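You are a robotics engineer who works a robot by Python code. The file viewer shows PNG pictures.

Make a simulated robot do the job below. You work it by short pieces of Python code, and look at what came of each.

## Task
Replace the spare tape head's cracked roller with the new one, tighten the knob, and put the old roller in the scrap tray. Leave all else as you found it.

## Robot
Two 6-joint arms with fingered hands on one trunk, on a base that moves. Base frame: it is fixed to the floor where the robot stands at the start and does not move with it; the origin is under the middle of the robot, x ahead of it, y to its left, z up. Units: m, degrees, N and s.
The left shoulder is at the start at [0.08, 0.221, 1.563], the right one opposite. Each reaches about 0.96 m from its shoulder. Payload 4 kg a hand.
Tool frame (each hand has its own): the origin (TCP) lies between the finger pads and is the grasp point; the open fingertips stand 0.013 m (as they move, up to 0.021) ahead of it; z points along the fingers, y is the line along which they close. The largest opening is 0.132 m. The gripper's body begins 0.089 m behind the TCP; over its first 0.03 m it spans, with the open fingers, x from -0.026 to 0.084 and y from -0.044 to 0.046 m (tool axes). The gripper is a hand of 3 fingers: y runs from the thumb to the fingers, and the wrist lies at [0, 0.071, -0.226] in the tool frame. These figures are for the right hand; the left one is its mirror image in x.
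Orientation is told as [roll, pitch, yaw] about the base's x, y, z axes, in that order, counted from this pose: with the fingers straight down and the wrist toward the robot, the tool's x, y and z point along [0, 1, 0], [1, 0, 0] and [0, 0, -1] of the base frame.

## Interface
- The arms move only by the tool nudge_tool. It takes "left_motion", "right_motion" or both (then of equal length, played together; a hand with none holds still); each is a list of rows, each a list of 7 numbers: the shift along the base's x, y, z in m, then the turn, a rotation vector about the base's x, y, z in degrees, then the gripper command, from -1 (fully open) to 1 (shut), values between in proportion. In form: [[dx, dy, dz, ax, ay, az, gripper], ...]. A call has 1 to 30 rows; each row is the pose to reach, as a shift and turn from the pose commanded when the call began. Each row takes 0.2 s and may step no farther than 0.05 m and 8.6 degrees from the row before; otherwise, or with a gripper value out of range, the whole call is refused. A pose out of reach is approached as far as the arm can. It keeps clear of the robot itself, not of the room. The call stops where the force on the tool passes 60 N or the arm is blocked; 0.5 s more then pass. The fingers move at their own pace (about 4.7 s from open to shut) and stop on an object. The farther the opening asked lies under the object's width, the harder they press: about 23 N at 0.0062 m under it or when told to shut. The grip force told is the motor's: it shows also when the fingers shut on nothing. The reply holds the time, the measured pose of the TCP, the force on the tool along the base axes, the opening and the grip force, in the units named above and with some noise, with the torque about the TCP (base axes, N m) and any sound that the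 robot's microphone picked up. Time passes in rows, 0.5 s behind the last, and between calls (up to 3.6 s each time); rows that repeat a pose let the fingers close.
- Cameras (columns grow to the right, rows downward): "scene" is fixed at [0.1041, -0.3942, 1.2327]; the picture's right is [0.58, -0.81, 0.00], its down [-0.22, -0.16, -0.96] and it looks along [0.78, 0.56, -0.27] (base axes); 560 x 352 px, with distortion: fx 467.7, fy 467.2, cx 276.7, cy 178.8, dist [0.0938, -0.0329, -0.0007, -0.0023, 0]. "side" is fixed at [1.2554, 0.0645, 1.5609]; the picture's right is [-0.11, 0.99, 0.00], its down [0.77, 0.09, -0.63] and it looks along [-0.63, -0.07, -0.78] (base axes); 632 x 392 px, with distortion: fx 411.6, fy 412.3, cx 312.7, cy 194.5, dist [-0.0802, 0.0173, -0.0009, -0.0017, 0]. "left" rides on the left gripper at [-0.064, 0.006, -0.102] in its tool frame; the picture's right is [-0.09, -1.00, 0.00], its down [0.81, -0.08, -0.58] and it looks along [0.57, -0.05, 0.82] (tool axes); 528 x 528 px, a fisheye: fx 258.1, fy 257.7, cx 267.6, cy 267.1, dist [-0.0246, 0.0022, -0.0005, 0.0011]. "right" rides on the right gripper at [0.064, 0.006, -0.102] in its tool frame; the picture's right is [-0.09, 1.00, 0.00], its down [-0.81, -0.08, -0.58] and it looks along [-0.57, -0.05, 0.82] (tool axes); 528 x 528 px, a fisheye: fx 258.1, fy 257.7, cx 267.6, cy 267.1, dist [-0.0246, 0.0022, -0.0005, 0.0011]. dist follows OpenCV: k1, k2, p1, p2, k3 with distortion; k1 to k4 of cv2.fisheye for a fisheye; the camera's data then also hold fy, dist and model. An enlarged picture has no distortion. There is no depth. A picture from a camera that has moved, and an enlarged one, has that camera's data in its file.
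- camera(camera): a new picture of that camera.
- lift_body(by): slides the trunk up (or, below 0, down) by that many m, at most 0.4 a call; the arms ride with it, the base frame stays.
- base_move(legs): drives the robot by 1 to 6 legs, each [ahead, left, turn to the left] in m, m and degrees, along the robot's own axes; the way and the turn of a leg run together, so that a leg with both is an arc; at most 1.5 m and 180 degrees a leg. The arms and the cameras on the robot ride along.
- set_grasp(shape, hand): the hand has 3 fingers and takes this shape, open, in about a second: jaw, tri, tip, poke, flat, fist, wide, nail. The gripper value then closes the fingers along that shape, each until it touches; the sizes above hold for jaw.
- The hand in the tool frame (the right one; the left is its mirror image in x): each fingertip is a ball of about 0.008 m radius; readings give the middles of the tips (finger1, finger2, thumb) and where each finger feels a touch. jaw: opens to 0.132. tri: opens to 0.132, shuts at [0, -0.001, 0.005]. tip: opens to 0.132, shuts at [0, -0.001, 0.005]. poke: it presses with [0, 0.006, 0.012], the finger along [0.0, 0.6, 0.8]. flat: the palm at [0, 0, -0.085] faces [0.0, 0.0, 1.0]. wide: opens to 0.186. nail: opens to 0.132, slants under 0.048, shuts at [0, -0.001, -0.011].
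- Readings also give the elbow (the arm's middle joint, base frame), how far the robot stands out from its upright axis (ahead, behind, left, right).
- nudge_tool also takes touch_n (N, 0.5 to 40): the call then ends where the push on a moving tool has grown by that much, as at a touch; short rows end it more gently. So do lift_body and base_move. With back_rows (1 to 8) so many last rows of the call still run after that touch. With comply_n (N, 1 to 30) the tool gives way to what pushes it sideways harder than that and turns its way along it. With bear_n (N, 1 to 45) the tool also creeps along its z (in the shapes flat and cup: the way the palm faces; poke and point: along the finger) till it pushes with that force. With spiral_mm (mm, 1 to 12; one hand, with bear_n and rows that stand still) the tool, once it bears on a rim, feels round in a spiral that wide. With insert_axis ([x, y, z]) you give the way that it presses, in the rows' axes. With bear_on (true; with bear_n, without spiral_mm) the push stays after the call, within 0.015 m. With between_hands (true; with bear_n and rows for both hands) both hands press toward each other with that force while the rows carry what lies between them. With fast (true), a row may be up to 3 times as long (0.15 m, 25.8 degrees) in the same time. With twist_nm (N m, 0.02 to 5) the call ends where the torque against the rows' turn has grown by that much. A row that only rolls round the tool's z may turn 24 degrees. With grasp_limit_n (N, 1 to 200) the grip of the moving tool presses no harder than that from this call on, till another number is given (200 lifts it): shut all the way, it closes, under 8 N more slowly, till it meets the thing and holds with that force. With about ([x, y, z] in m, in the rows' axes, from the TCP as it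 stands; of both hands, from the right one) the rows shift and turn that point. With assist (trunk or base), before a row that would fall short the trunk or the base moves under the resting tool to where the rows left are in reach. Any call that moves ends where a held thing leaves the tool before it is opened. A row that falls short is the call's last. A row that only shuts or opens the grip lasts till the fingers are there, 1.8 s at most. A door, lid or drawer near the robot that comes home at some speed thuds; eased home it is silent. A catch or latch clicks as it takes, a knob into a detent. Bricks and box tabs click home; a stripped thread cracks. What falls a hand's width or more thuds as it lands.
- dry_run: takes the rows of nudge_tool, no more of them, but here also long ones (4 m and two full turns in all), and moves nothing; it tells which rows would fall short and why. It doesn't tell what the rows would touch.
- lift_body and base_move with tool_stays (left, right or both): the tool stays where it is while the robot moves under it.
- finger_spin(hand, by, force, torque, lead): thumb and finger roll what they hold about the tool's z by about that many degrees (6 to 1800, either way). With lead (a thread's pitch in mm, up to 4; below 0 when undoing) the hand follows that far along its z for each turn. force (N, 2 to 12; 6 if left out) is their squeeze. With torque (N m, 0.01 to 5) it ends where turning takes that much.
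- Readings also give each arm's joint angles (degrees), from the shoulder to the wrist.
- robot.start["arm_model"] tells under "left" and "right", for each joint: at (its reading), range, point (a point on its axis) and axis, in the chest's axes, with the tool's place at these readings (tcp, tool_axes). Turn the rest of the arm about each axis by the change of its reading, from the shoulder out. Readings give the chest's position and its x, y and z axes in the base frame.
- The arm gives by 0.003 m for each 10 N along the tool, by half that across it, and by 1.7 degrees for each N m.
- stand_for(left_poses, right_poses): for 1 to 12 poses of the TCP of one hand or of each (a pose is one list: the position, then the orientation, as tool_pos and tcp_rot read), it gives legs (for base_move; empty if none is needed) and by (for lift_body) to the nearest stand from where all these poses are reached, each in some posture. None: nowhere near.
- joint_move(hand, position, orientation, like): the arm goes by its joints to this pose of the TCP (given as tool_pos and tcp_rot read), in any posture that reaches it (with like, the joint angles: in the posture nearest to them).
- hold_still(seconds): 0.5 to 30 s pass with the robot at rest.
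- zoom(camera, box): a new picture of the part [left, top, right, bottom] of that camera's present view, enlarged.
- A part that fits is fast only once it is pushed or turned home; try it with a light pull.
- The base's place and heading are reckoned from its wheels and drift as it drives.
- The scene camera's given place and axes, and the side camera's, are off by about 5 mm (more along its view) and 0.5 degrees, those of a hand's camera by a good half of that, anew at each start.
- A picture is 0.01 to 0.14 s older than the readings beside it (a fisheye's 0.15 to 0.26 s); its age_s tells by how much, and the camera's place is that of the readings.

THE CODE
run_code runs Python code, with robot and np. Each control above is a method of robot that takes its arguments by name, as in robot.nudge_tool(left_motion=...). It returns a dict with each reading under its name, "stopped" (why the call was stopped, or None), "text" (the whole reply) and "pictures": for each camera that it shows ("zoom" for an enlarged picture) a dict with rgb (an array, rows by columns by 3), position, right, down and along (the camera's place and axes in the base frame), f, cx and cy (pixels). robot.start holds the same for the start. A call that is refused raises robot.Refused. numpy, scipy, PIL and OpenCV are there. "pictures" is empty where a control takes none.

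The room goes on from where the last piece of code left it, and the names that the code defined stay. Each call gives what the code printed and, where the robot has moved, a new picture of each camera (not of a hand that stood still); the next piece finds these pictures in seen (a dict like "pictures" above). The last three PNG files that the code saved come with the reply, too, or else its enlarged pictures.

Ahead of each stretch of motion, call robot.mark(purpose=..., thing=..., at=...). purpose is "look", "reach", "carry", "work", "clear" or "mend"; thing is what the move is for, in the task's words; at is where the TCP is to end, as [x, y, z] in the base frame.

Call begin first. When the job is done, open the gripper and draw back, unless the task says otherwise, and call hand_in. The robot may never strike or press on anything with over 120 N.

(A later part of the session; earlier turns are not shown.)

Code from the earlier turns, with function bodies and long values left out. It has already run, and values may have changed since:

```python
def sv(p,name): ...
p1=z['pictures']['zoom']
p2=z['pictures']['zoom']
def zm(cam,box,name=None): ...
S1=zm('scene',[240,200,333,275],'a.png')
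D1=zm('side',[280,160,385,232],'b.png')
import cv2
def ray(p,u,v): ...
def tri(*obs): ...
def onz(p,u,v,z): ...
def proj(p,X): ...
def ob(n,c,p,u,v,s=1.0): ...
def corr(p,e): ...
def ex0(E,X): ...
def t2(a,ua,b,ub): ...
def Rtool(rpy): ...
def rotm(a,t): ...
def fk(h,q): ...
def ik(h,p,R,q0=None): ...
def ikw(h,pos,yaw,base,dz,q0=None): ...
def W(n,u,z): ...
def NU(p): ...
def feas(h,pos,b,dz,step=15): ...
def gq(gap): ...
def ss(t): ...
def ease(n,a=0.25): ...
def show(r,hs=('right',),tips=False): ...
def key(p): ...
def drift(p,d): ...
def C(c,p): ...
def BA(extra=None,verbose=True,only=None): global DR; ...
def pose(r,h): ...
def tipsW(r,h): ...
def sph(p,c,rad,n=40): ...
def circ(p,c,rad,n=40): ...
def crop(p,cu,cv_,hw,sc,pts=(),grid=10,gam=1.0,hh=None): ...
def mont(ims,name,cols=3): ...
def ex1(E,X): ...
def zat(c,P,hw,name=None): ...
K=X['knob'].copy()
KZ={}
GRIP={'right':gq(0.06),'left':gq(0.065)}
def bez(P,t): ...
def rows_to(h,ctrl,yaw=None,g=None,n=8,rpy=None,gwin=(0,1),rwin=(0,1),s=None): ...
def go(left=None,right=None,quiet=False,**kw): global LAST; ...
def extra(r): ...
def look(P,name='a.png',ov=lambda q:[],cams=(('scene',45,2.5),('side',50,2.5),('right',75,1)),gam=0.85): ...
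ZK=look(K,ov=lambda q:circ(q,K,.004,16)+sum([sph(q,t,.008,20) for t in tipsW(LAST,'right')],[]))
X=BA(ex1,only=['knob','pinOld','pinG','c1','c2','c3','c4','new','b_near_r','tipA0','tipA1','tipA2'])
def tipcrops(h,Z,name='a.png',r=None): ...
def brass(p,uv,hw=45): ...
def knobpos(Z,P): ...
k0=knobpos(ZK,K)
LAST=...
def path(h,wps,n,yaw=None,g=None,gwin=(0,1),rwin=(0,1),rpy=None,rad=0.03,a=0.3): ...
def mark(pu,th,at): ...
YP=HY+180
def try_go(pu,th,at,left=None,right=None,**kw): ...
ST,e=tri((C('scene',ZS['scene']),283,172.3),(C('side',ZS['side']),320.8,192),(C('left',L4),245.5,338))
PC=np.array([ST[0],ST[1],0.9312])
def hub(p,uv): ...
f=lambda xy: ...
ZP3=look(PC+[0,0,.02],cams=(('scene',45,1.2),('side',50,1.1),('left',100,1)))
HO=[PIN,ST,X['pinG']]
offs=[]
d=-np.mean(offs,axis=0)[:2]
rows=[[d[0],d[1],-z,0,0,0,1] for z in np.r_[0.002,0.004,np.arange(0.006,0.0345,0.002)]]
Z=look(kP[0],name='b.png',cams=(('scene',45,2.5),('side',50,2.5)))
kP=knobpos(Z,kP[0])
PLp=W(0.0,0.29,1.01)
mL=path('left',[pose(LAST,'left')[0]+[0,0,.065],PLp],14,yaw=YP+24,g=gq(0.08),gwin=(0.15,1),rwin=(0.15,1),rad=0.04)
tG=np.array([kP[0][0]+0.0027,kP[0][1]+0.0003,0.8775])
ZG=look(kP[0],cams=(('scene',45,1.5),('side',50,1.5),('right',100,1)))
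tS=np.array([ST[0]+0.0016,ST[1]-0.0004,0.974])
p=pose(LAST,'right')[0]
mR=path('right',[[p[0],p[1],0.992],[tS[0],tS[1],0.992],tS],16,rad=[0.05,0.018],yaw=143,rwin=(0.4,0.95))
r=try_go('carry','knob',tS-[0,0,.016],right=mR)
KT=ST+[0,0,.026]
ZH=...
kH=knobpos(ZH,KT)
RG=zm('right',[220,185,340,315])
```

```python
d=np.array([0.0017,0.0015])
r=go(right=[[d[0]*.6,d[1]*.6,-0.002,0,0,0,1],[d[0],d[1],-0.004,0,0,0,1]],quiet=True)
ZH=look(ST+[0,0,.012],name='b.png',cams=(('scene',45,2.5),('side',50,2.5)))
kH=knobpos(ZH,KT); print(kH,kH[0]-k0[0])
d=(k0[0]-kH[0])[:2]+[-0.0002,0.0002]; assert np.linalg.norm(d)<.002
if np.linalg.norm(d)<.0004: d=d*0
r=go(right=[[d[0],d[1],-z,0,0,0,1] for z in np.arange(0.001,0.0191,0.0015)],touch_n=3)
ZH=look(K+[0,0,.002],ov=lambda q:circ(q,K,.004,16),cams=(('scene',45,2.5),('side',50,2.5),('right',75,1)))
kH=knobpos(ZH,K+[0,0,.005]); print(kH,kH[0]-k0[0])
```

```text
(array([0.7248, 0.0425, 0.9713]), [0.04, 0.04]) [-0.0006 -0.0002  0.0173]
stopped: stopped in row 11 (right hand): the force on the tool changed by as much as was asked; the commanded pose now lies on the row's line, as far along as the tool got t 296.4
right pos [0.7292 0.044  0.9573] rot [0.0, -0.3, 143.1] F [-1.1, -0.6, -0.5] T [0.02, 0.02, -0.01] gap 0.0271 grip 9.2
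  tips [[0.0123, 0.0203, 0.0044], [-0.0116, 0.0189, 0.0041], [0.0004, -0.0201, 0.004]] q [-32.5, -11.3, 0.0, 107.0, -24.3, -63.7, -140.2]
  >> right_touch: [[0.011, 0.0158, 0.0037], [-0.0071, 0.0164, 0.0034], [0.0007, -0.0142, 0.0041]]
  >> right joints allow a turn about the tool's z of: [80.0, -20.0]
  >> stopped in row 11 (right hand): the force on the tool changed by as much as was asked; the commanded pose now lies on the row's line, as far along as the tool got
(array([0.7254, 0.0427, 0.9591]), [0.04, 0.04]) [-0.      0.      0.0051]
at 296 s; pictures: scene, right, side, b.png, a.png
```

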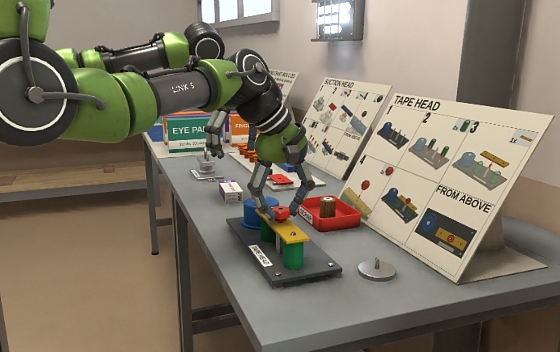

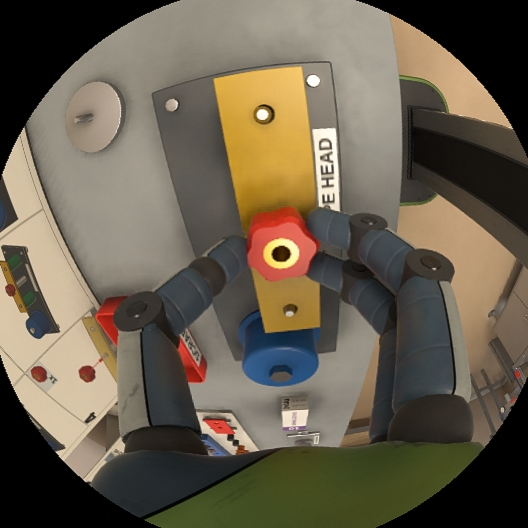

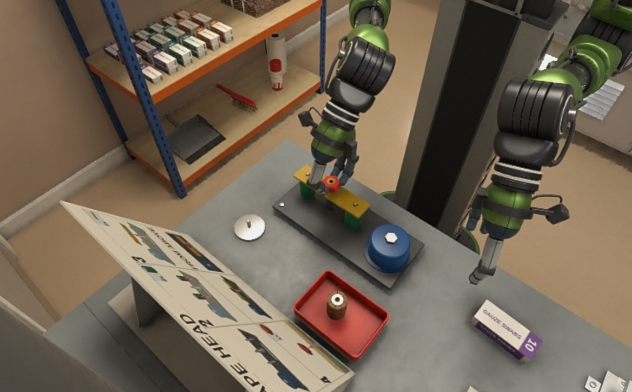

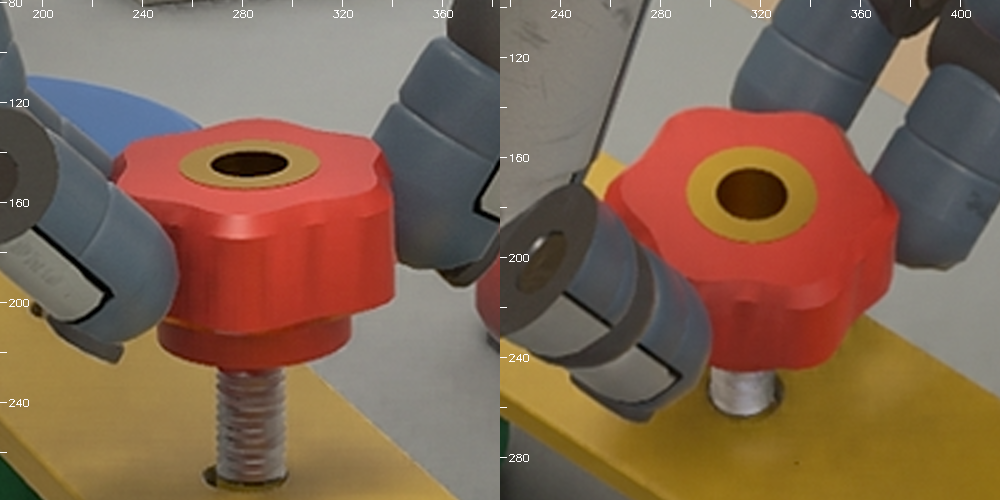

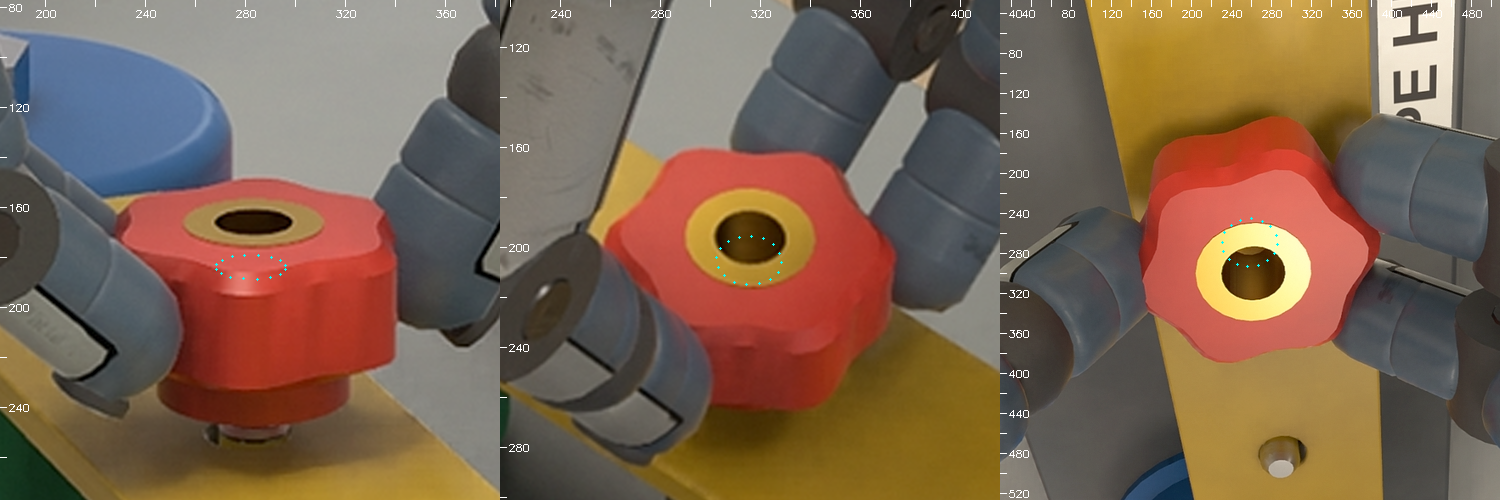

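```python
mark('work','knob (screw on and tighten)',[K[0],K[1],0.952])
r=robot.finger_spin(hand='right',by=1800,lead=1.25,force=6,torque=0.5); LAST=r; show(r,tips=True); extra(r); tot2=r.get('fingers rolled',0)
ZH=look(K+[0,0,.002],ov=lambda q:circ(q,K,.004,16)+[proj(q,X[k]) for k in('c1','c2','c3','c4','pinG','pinOld')])
kH=knobpos(ZH,K+[0,0,.003]); print(kH,kH[0]-k0[0])
```

```text
stopped: None t 355.9
right pos [0.7268 0.0429 0.9537] rot [0.2, 0.1, 82.6] F [-0.7, 0.1, -0.6] T [-0.02, -0.01, -0.01] gap 0.0351 grip 0.1
  tips [[0.0123, 0.0259, 0.0057], [-0.0122, 0.0255, 0.0054], [0.0004, -0.0271, 0.0041]] q [-36.9, -1.6, 0.0, 96.8, -40.1, -100.5, -85.8]
  >> left_mean force: [-0.5, -0.04, -0.05]
  >> right_mean force: [-0.27, 0.8, -0.54]
  >> fingers rolled: 600.0
  >> strokes: 10
(array([0.7254, 0.0427, 0.9571]), [0.03, 0.03]) [-0.    -0.     0.003]
at 356 s; pictures: scene, right, side, a.png
```

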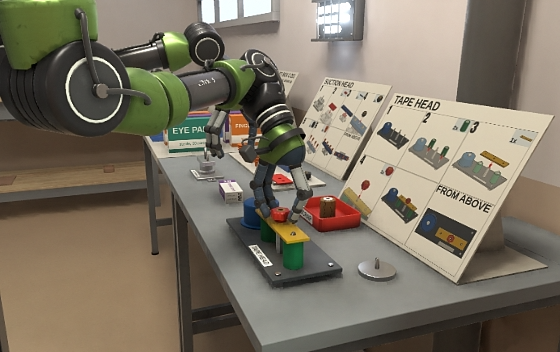

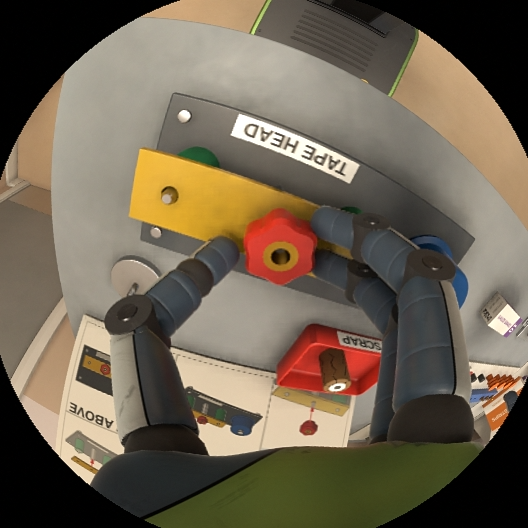

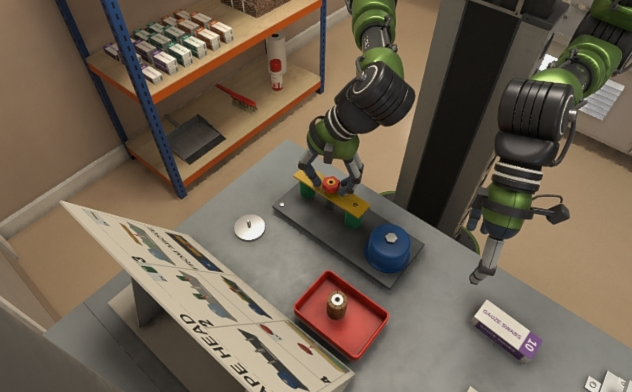

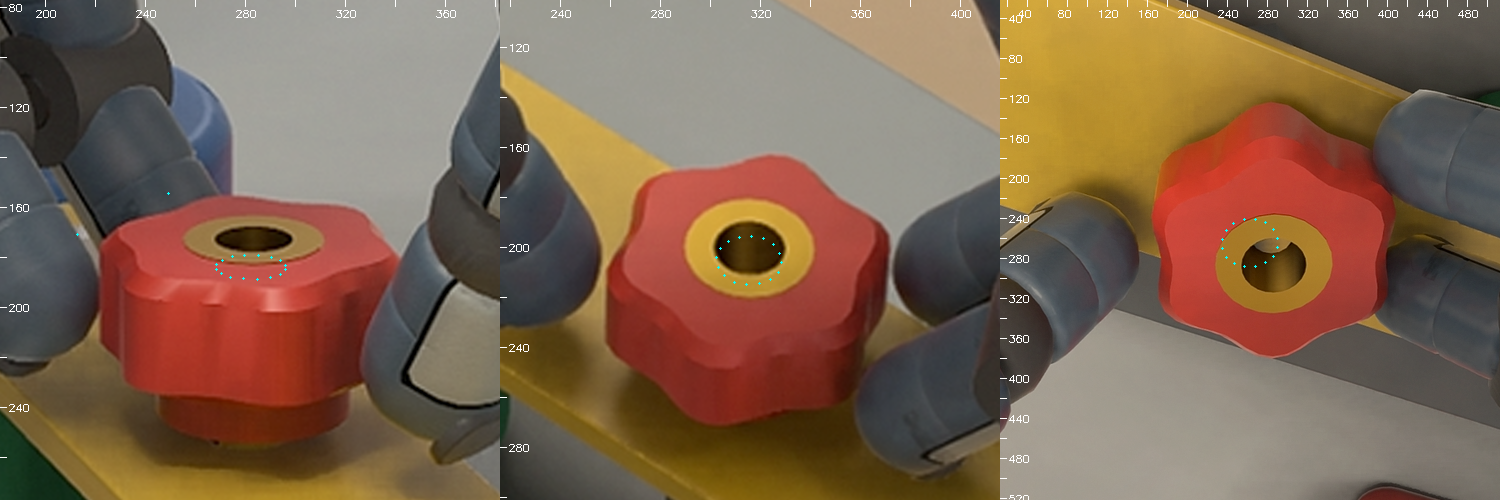

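```python
for i in range(2):
    r=robot.finger_spin(hand='right',by=1800,lead=1.25,force=6,torque=0.5); LAST=r; show(r,tips=True); extra(r); tot2+=r.get('fingers rolled',0)
    ZH=look(K,ov=lambda q:circ(q,K,.004,16)+[proj(q,X[k]) for k in('c1','c2','c3','c4','pinG','pinOld')])
    try:
        kH=knobpos(ZH,K+[0,0,.001]); print(tot2,kH,(kH[0]-k0[0])*1000)
    except Exception as e: print(e); break
    if r['stopped']: break
```

```text
stopped: None t 418.9
right pos [0.7259 0.0422 0.9514] rot [-0.6, -1.0, 83.3] F [0.0, 0.1, 0.1] T [0.02, -0.02, 0.0] gap 0.035 grip 0.0
  tips [[0.0125, 0.0233, 0.0055], [-0.0122, 0.0255, 0.0054], [0.0004, -0.0271, 0.0041]] q [-36.5, -2.4, 0.0, 97.3, -39.1, -98.8, -85.7]
  >> left_mean force: [0.01, -0.18, 0.18]
  >> right_mean force: [0.79, -0.03, -0.76]
  >> fingers rolled: 600.0
  >> strokes: 10
1200.0 (array([0.7254, 0.0427, 0.9551]), [0.04, 0.04]) [0.0539 0.0118 1.0003]
stopped: the twist at the wrist rose to the torque asked for t 487.3
right pos [0.7298 0.0428 0.9486] rot [-2.6, -1.0, 73.4] F [-0.3, -1.0, 0.8] T [-0.02, 0.02, 0.0] gap 0.0302 grip 0.1
  tips [[0.0115, 0.0224, 0.005], [-0.012, 0.0168, 0.0051], [-0.0004, -0.0251, 0.0044]] q [-36.6, -1.2, 0.0, 95.7, -38.6, -103.5, -76.4]
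  >> left_mean force: [0.14, 0.01, 0.07]
  >> right_mean force: [0.94, -0.73, -0.14]
  >> right_touch: [-, -, [0.0032, -0.0201, 0.0061]]
  >> fingers rolled: 333.0
  >> strokes: 10
1533.0 (array([0.7254, 0.0427, 0.9539]), [0.01, 0.01]) [ 0.0611 -0.0205 -0.1367]
at 487 s; pictures: scene, right, side, a.png
```

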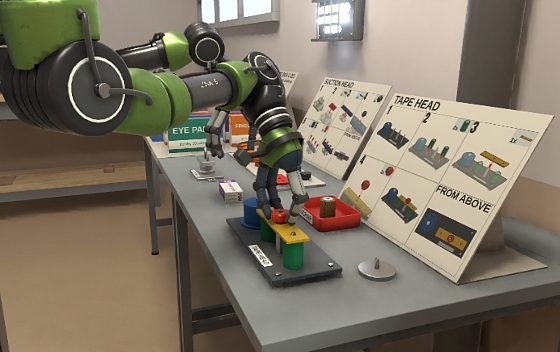

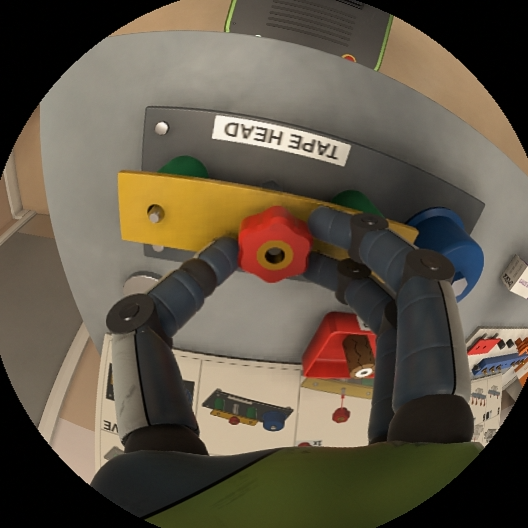

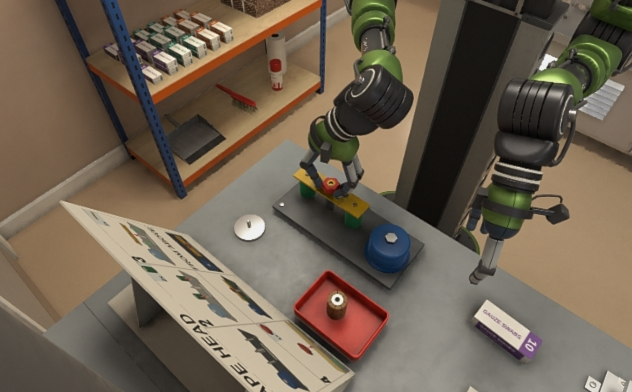

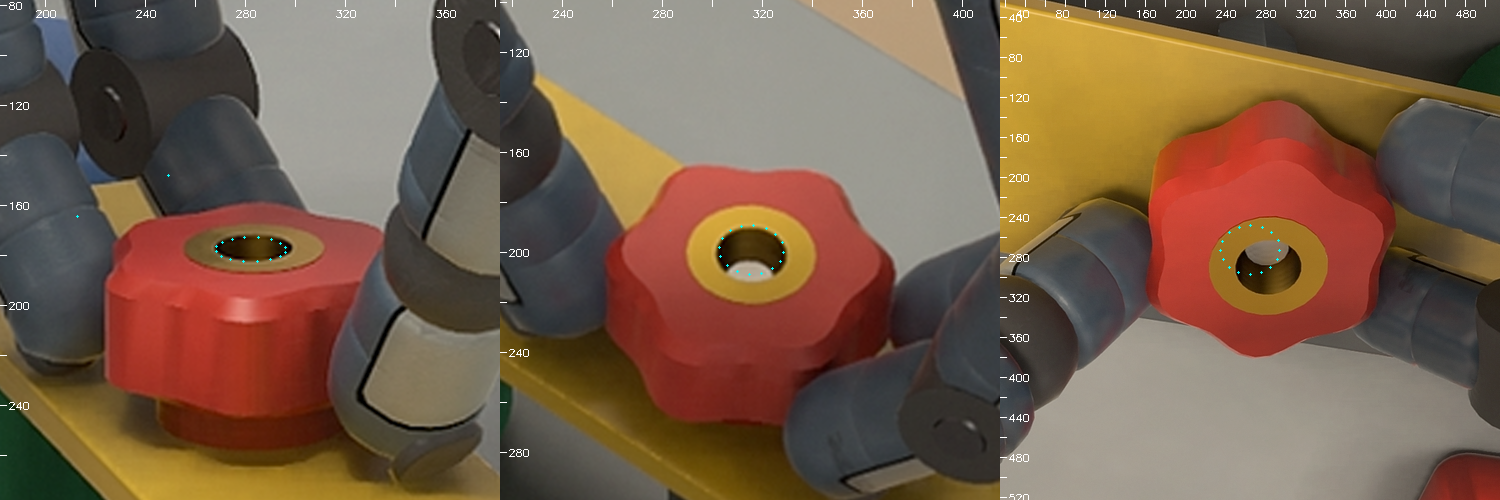

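```python
PE=W(-0.03,-0.12,1.06)
mark('clear','knob',PE)
r=go(right=[[0,0,0.001,0,0,0,gq(0.045)],[0,0,0.003,0,0,0,gq(0.055)]],quiet=True); show(r); extra(r)
assert r['right_finger_gap']>0.042
mR=path('right',[pose(LAST,'right')[0]+[0,0,.08],PE],11,yaw=95,g=gq(0.09),rwin=(0.2,1),gwin=(0.1,1),rad=0.05)
r=try_go('clear','knob',PE,right=mR)
SF=zm('scene',[240,200,333,275]); DF=zm('side',[280,160,385,232])
mont([S1['rgb'],SF['rgb'],D1['rgb'],DF['rgb']],'a.png',2)
f1=zm('scene',[215,175,365,295]); f2=zm('side',[260,150,430,300])
mont([p1['rgb'],f1['rgb'],p2['rgb'],f2['rgb']],'b.png',2)
ZF=look(K,name='c.png',ov=lambda q:[proj(q,X[k]) for k in('c1','c2','c3','c4','pinG','pinOld')],cams=(('scene',45,2.5),('side',50,2.5)))
kF=knobpos(ZF,K); print((kF[0]-k0[0])*1000)
```

```text
stopped: None t 488.2
right pos [0.7307 0.0446 0.9521] rot [-2.6, -1.0, 73.4] F [0.7, 0.2, 0.5] T [-0.01, 0.0, -0.02] gap 0.0547 grip 0.0
  >> right joints allow a turn about the tool's z of: [20.0, -90.0]
stopped: None t 490.9
right pos [ 0.6313 -0.0393  1.0602] rot [0.1, 0.1, 94.6] F [-1.4, 0.8, 0.2] T [0.03, 0.04, 0.04] gap 0.0903 grip 0.0
  tips [[0.0126, 0.0526, 0.0056], [-0.0126, 0.0536, 0.0049], [0.0, -0.0543, 0.004]] q [-20.5, -15.4, 0.0, 127.7, -37.9, -95.9, -118.1]
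  >> right joints allow a turn about the tool's z of: [30.0, -50.0]
[-0.0035 -0.0179 -0.0329]
at 491 s; pictures: scene, right, side, a.png, b.png, c.png
```

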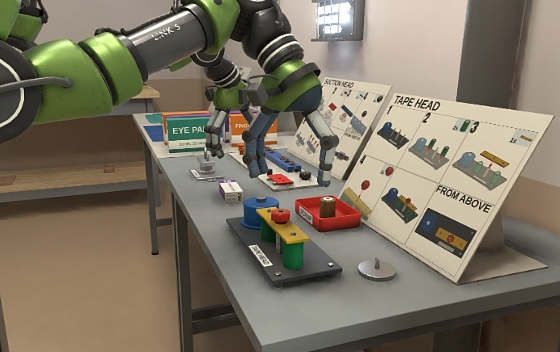

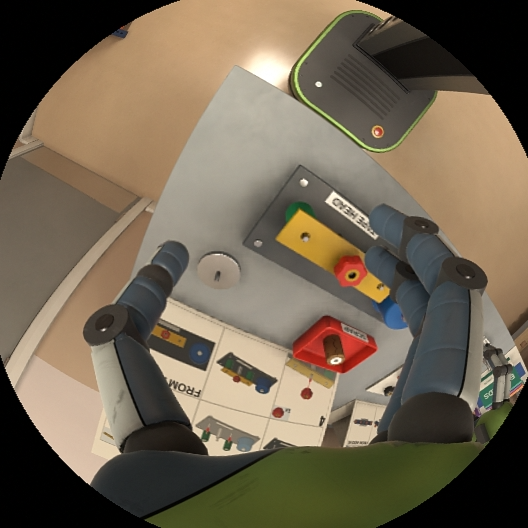

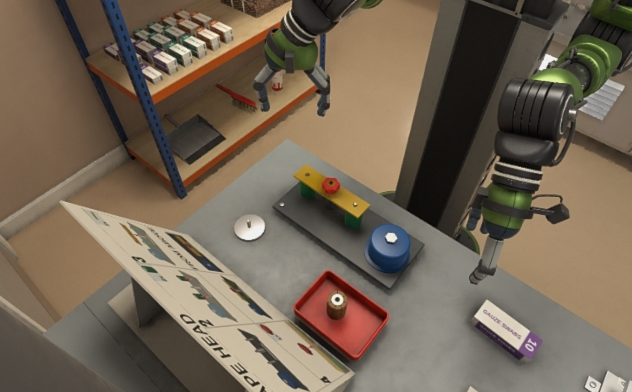

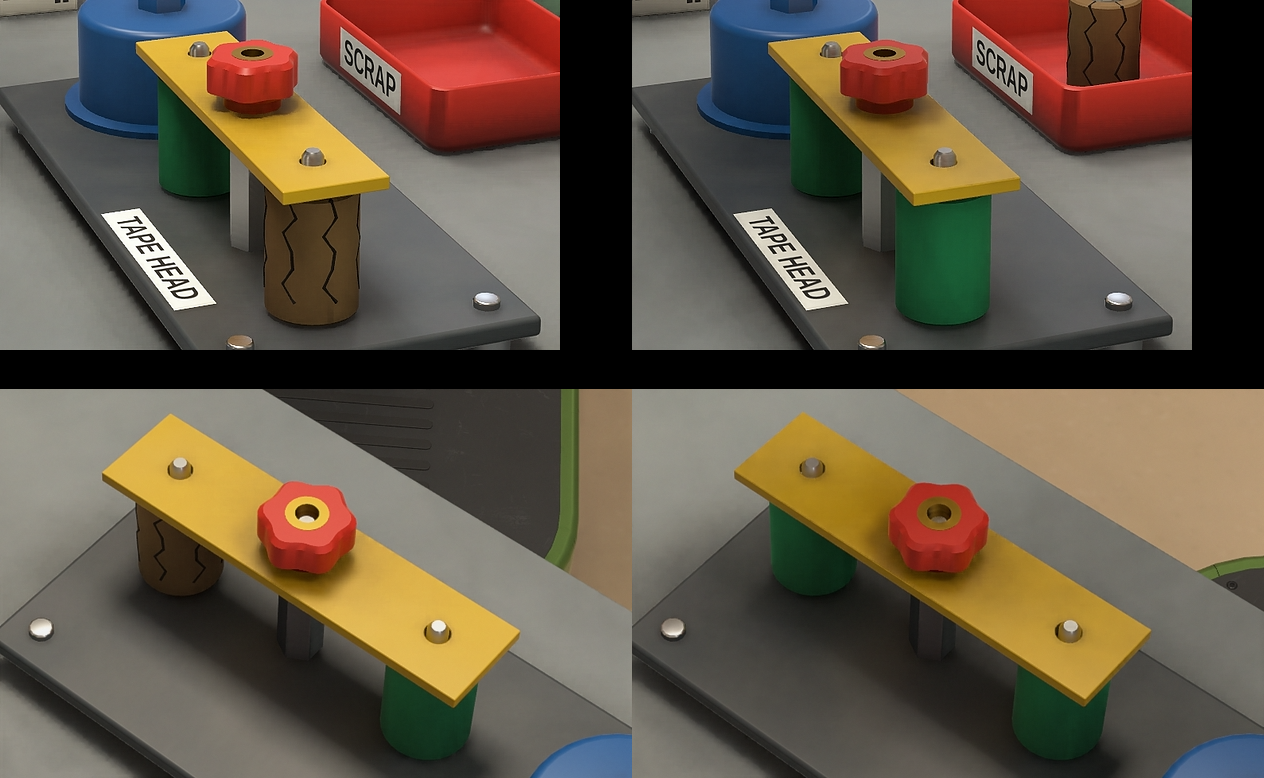

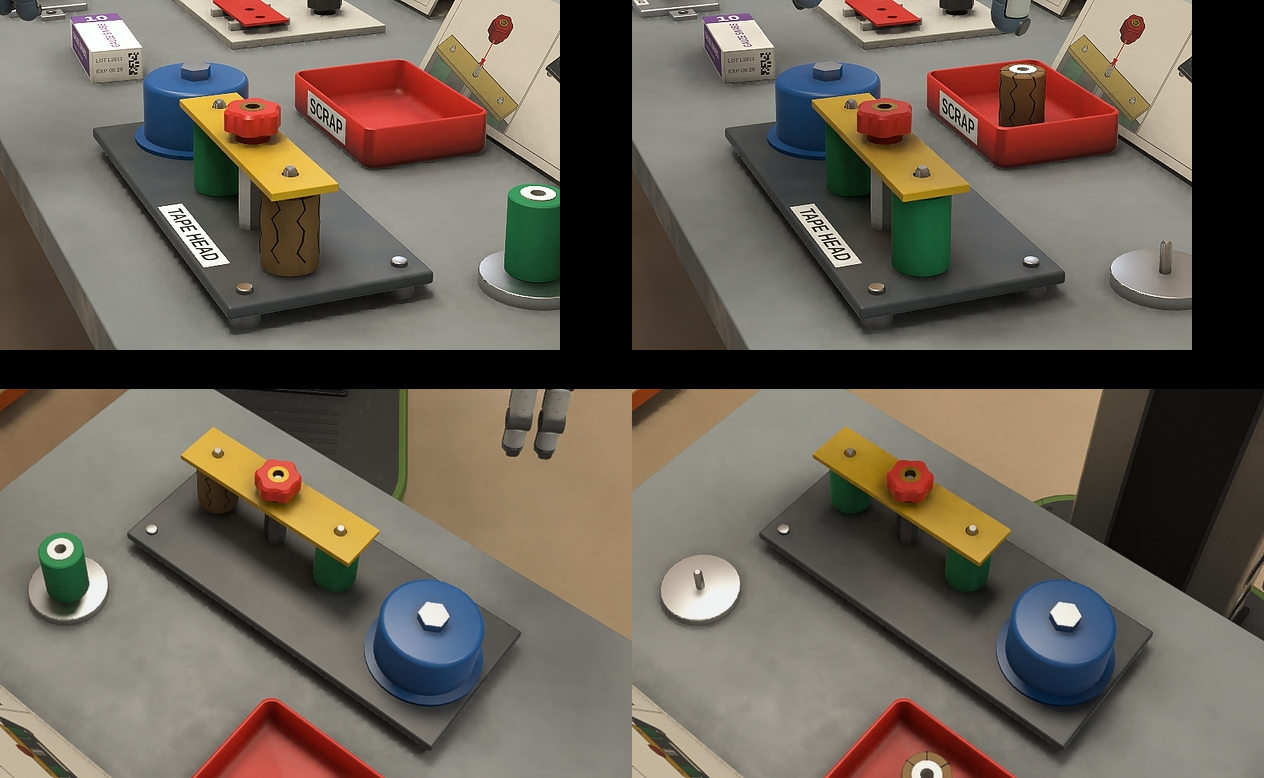

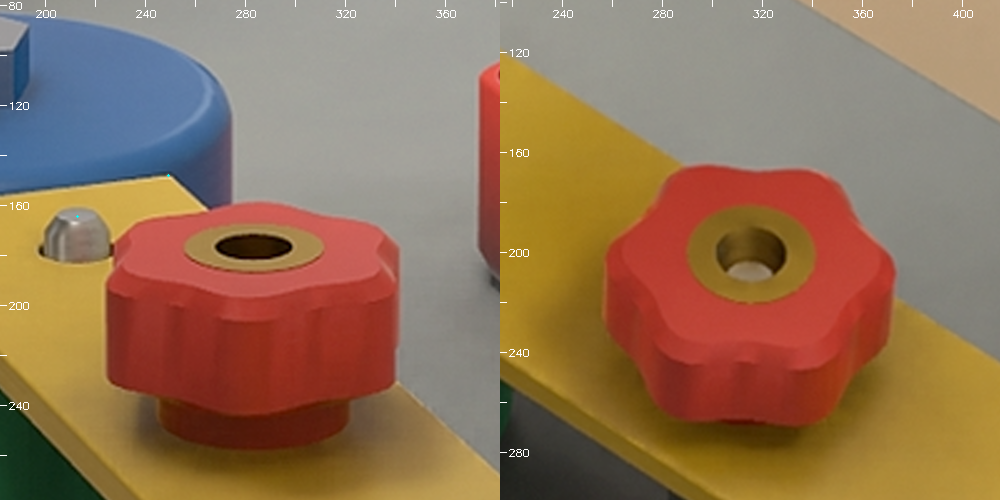

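```python
def ringc(p,c):
    q=C(c,p); uv=proj(q,k0[0]); im=np.asarray(p['rgb']).astype(np.float32)
    f=cv2.GaussianBlur(im[...,1]/(im[...,0]+1),(0,0),0.6); P=[]
    for a in np.linspace(0,2*np.pi,120,endpoint=False):
        rr=np.linspace(0.0062,0.0108,47); U_=np.array([proj(q,k0[0]+r_*np.array([np.cos(a),np.sin(a),0])) for r_ in rr],np.float32)
        from scipy.ndimage import map_coordinates
        v=map_coordinates(f,[U_[:,1],U_[:,0]],order=1); m=(v[:5].mean()+v[-5:].mean())/2; i=np.where((v[:-1]>m)&(v[1:]<=m))[0]
        if len(i): i=i[0]; t=(v[i]-m)/(v[i]-v[i+1]); P.append(U_[i]*(1-t)+U_[i+1]*t)
    return q,*cv2.fitEllipse(np.array(P,np.float32))[0]
for nm,a,b in [('start',S1,D1),('start',KZ['scene'],KZ['side']),('start',ZK['scene'],ZK['side']),('end',SF,DF),('end',ZF['scene'],ZF['side'])]:
    print(nm,(tri(ringc(a,'scene'),ringc(b,'side'))[0]-k0[0])*1000)
```

```text
start [ 0.0409 -0.0321  0.121 ]
start [0.0442 0.0123 0.1121]
start [0.0336 0.0181 0.1174]
end [0.0544 0.0056 0.0622]
end [0.0874 0.0225 0.0705]
at 491 s; pictures: none, as the robot has not moved
```

Request:
hand_in()

```text
Handed in.
```

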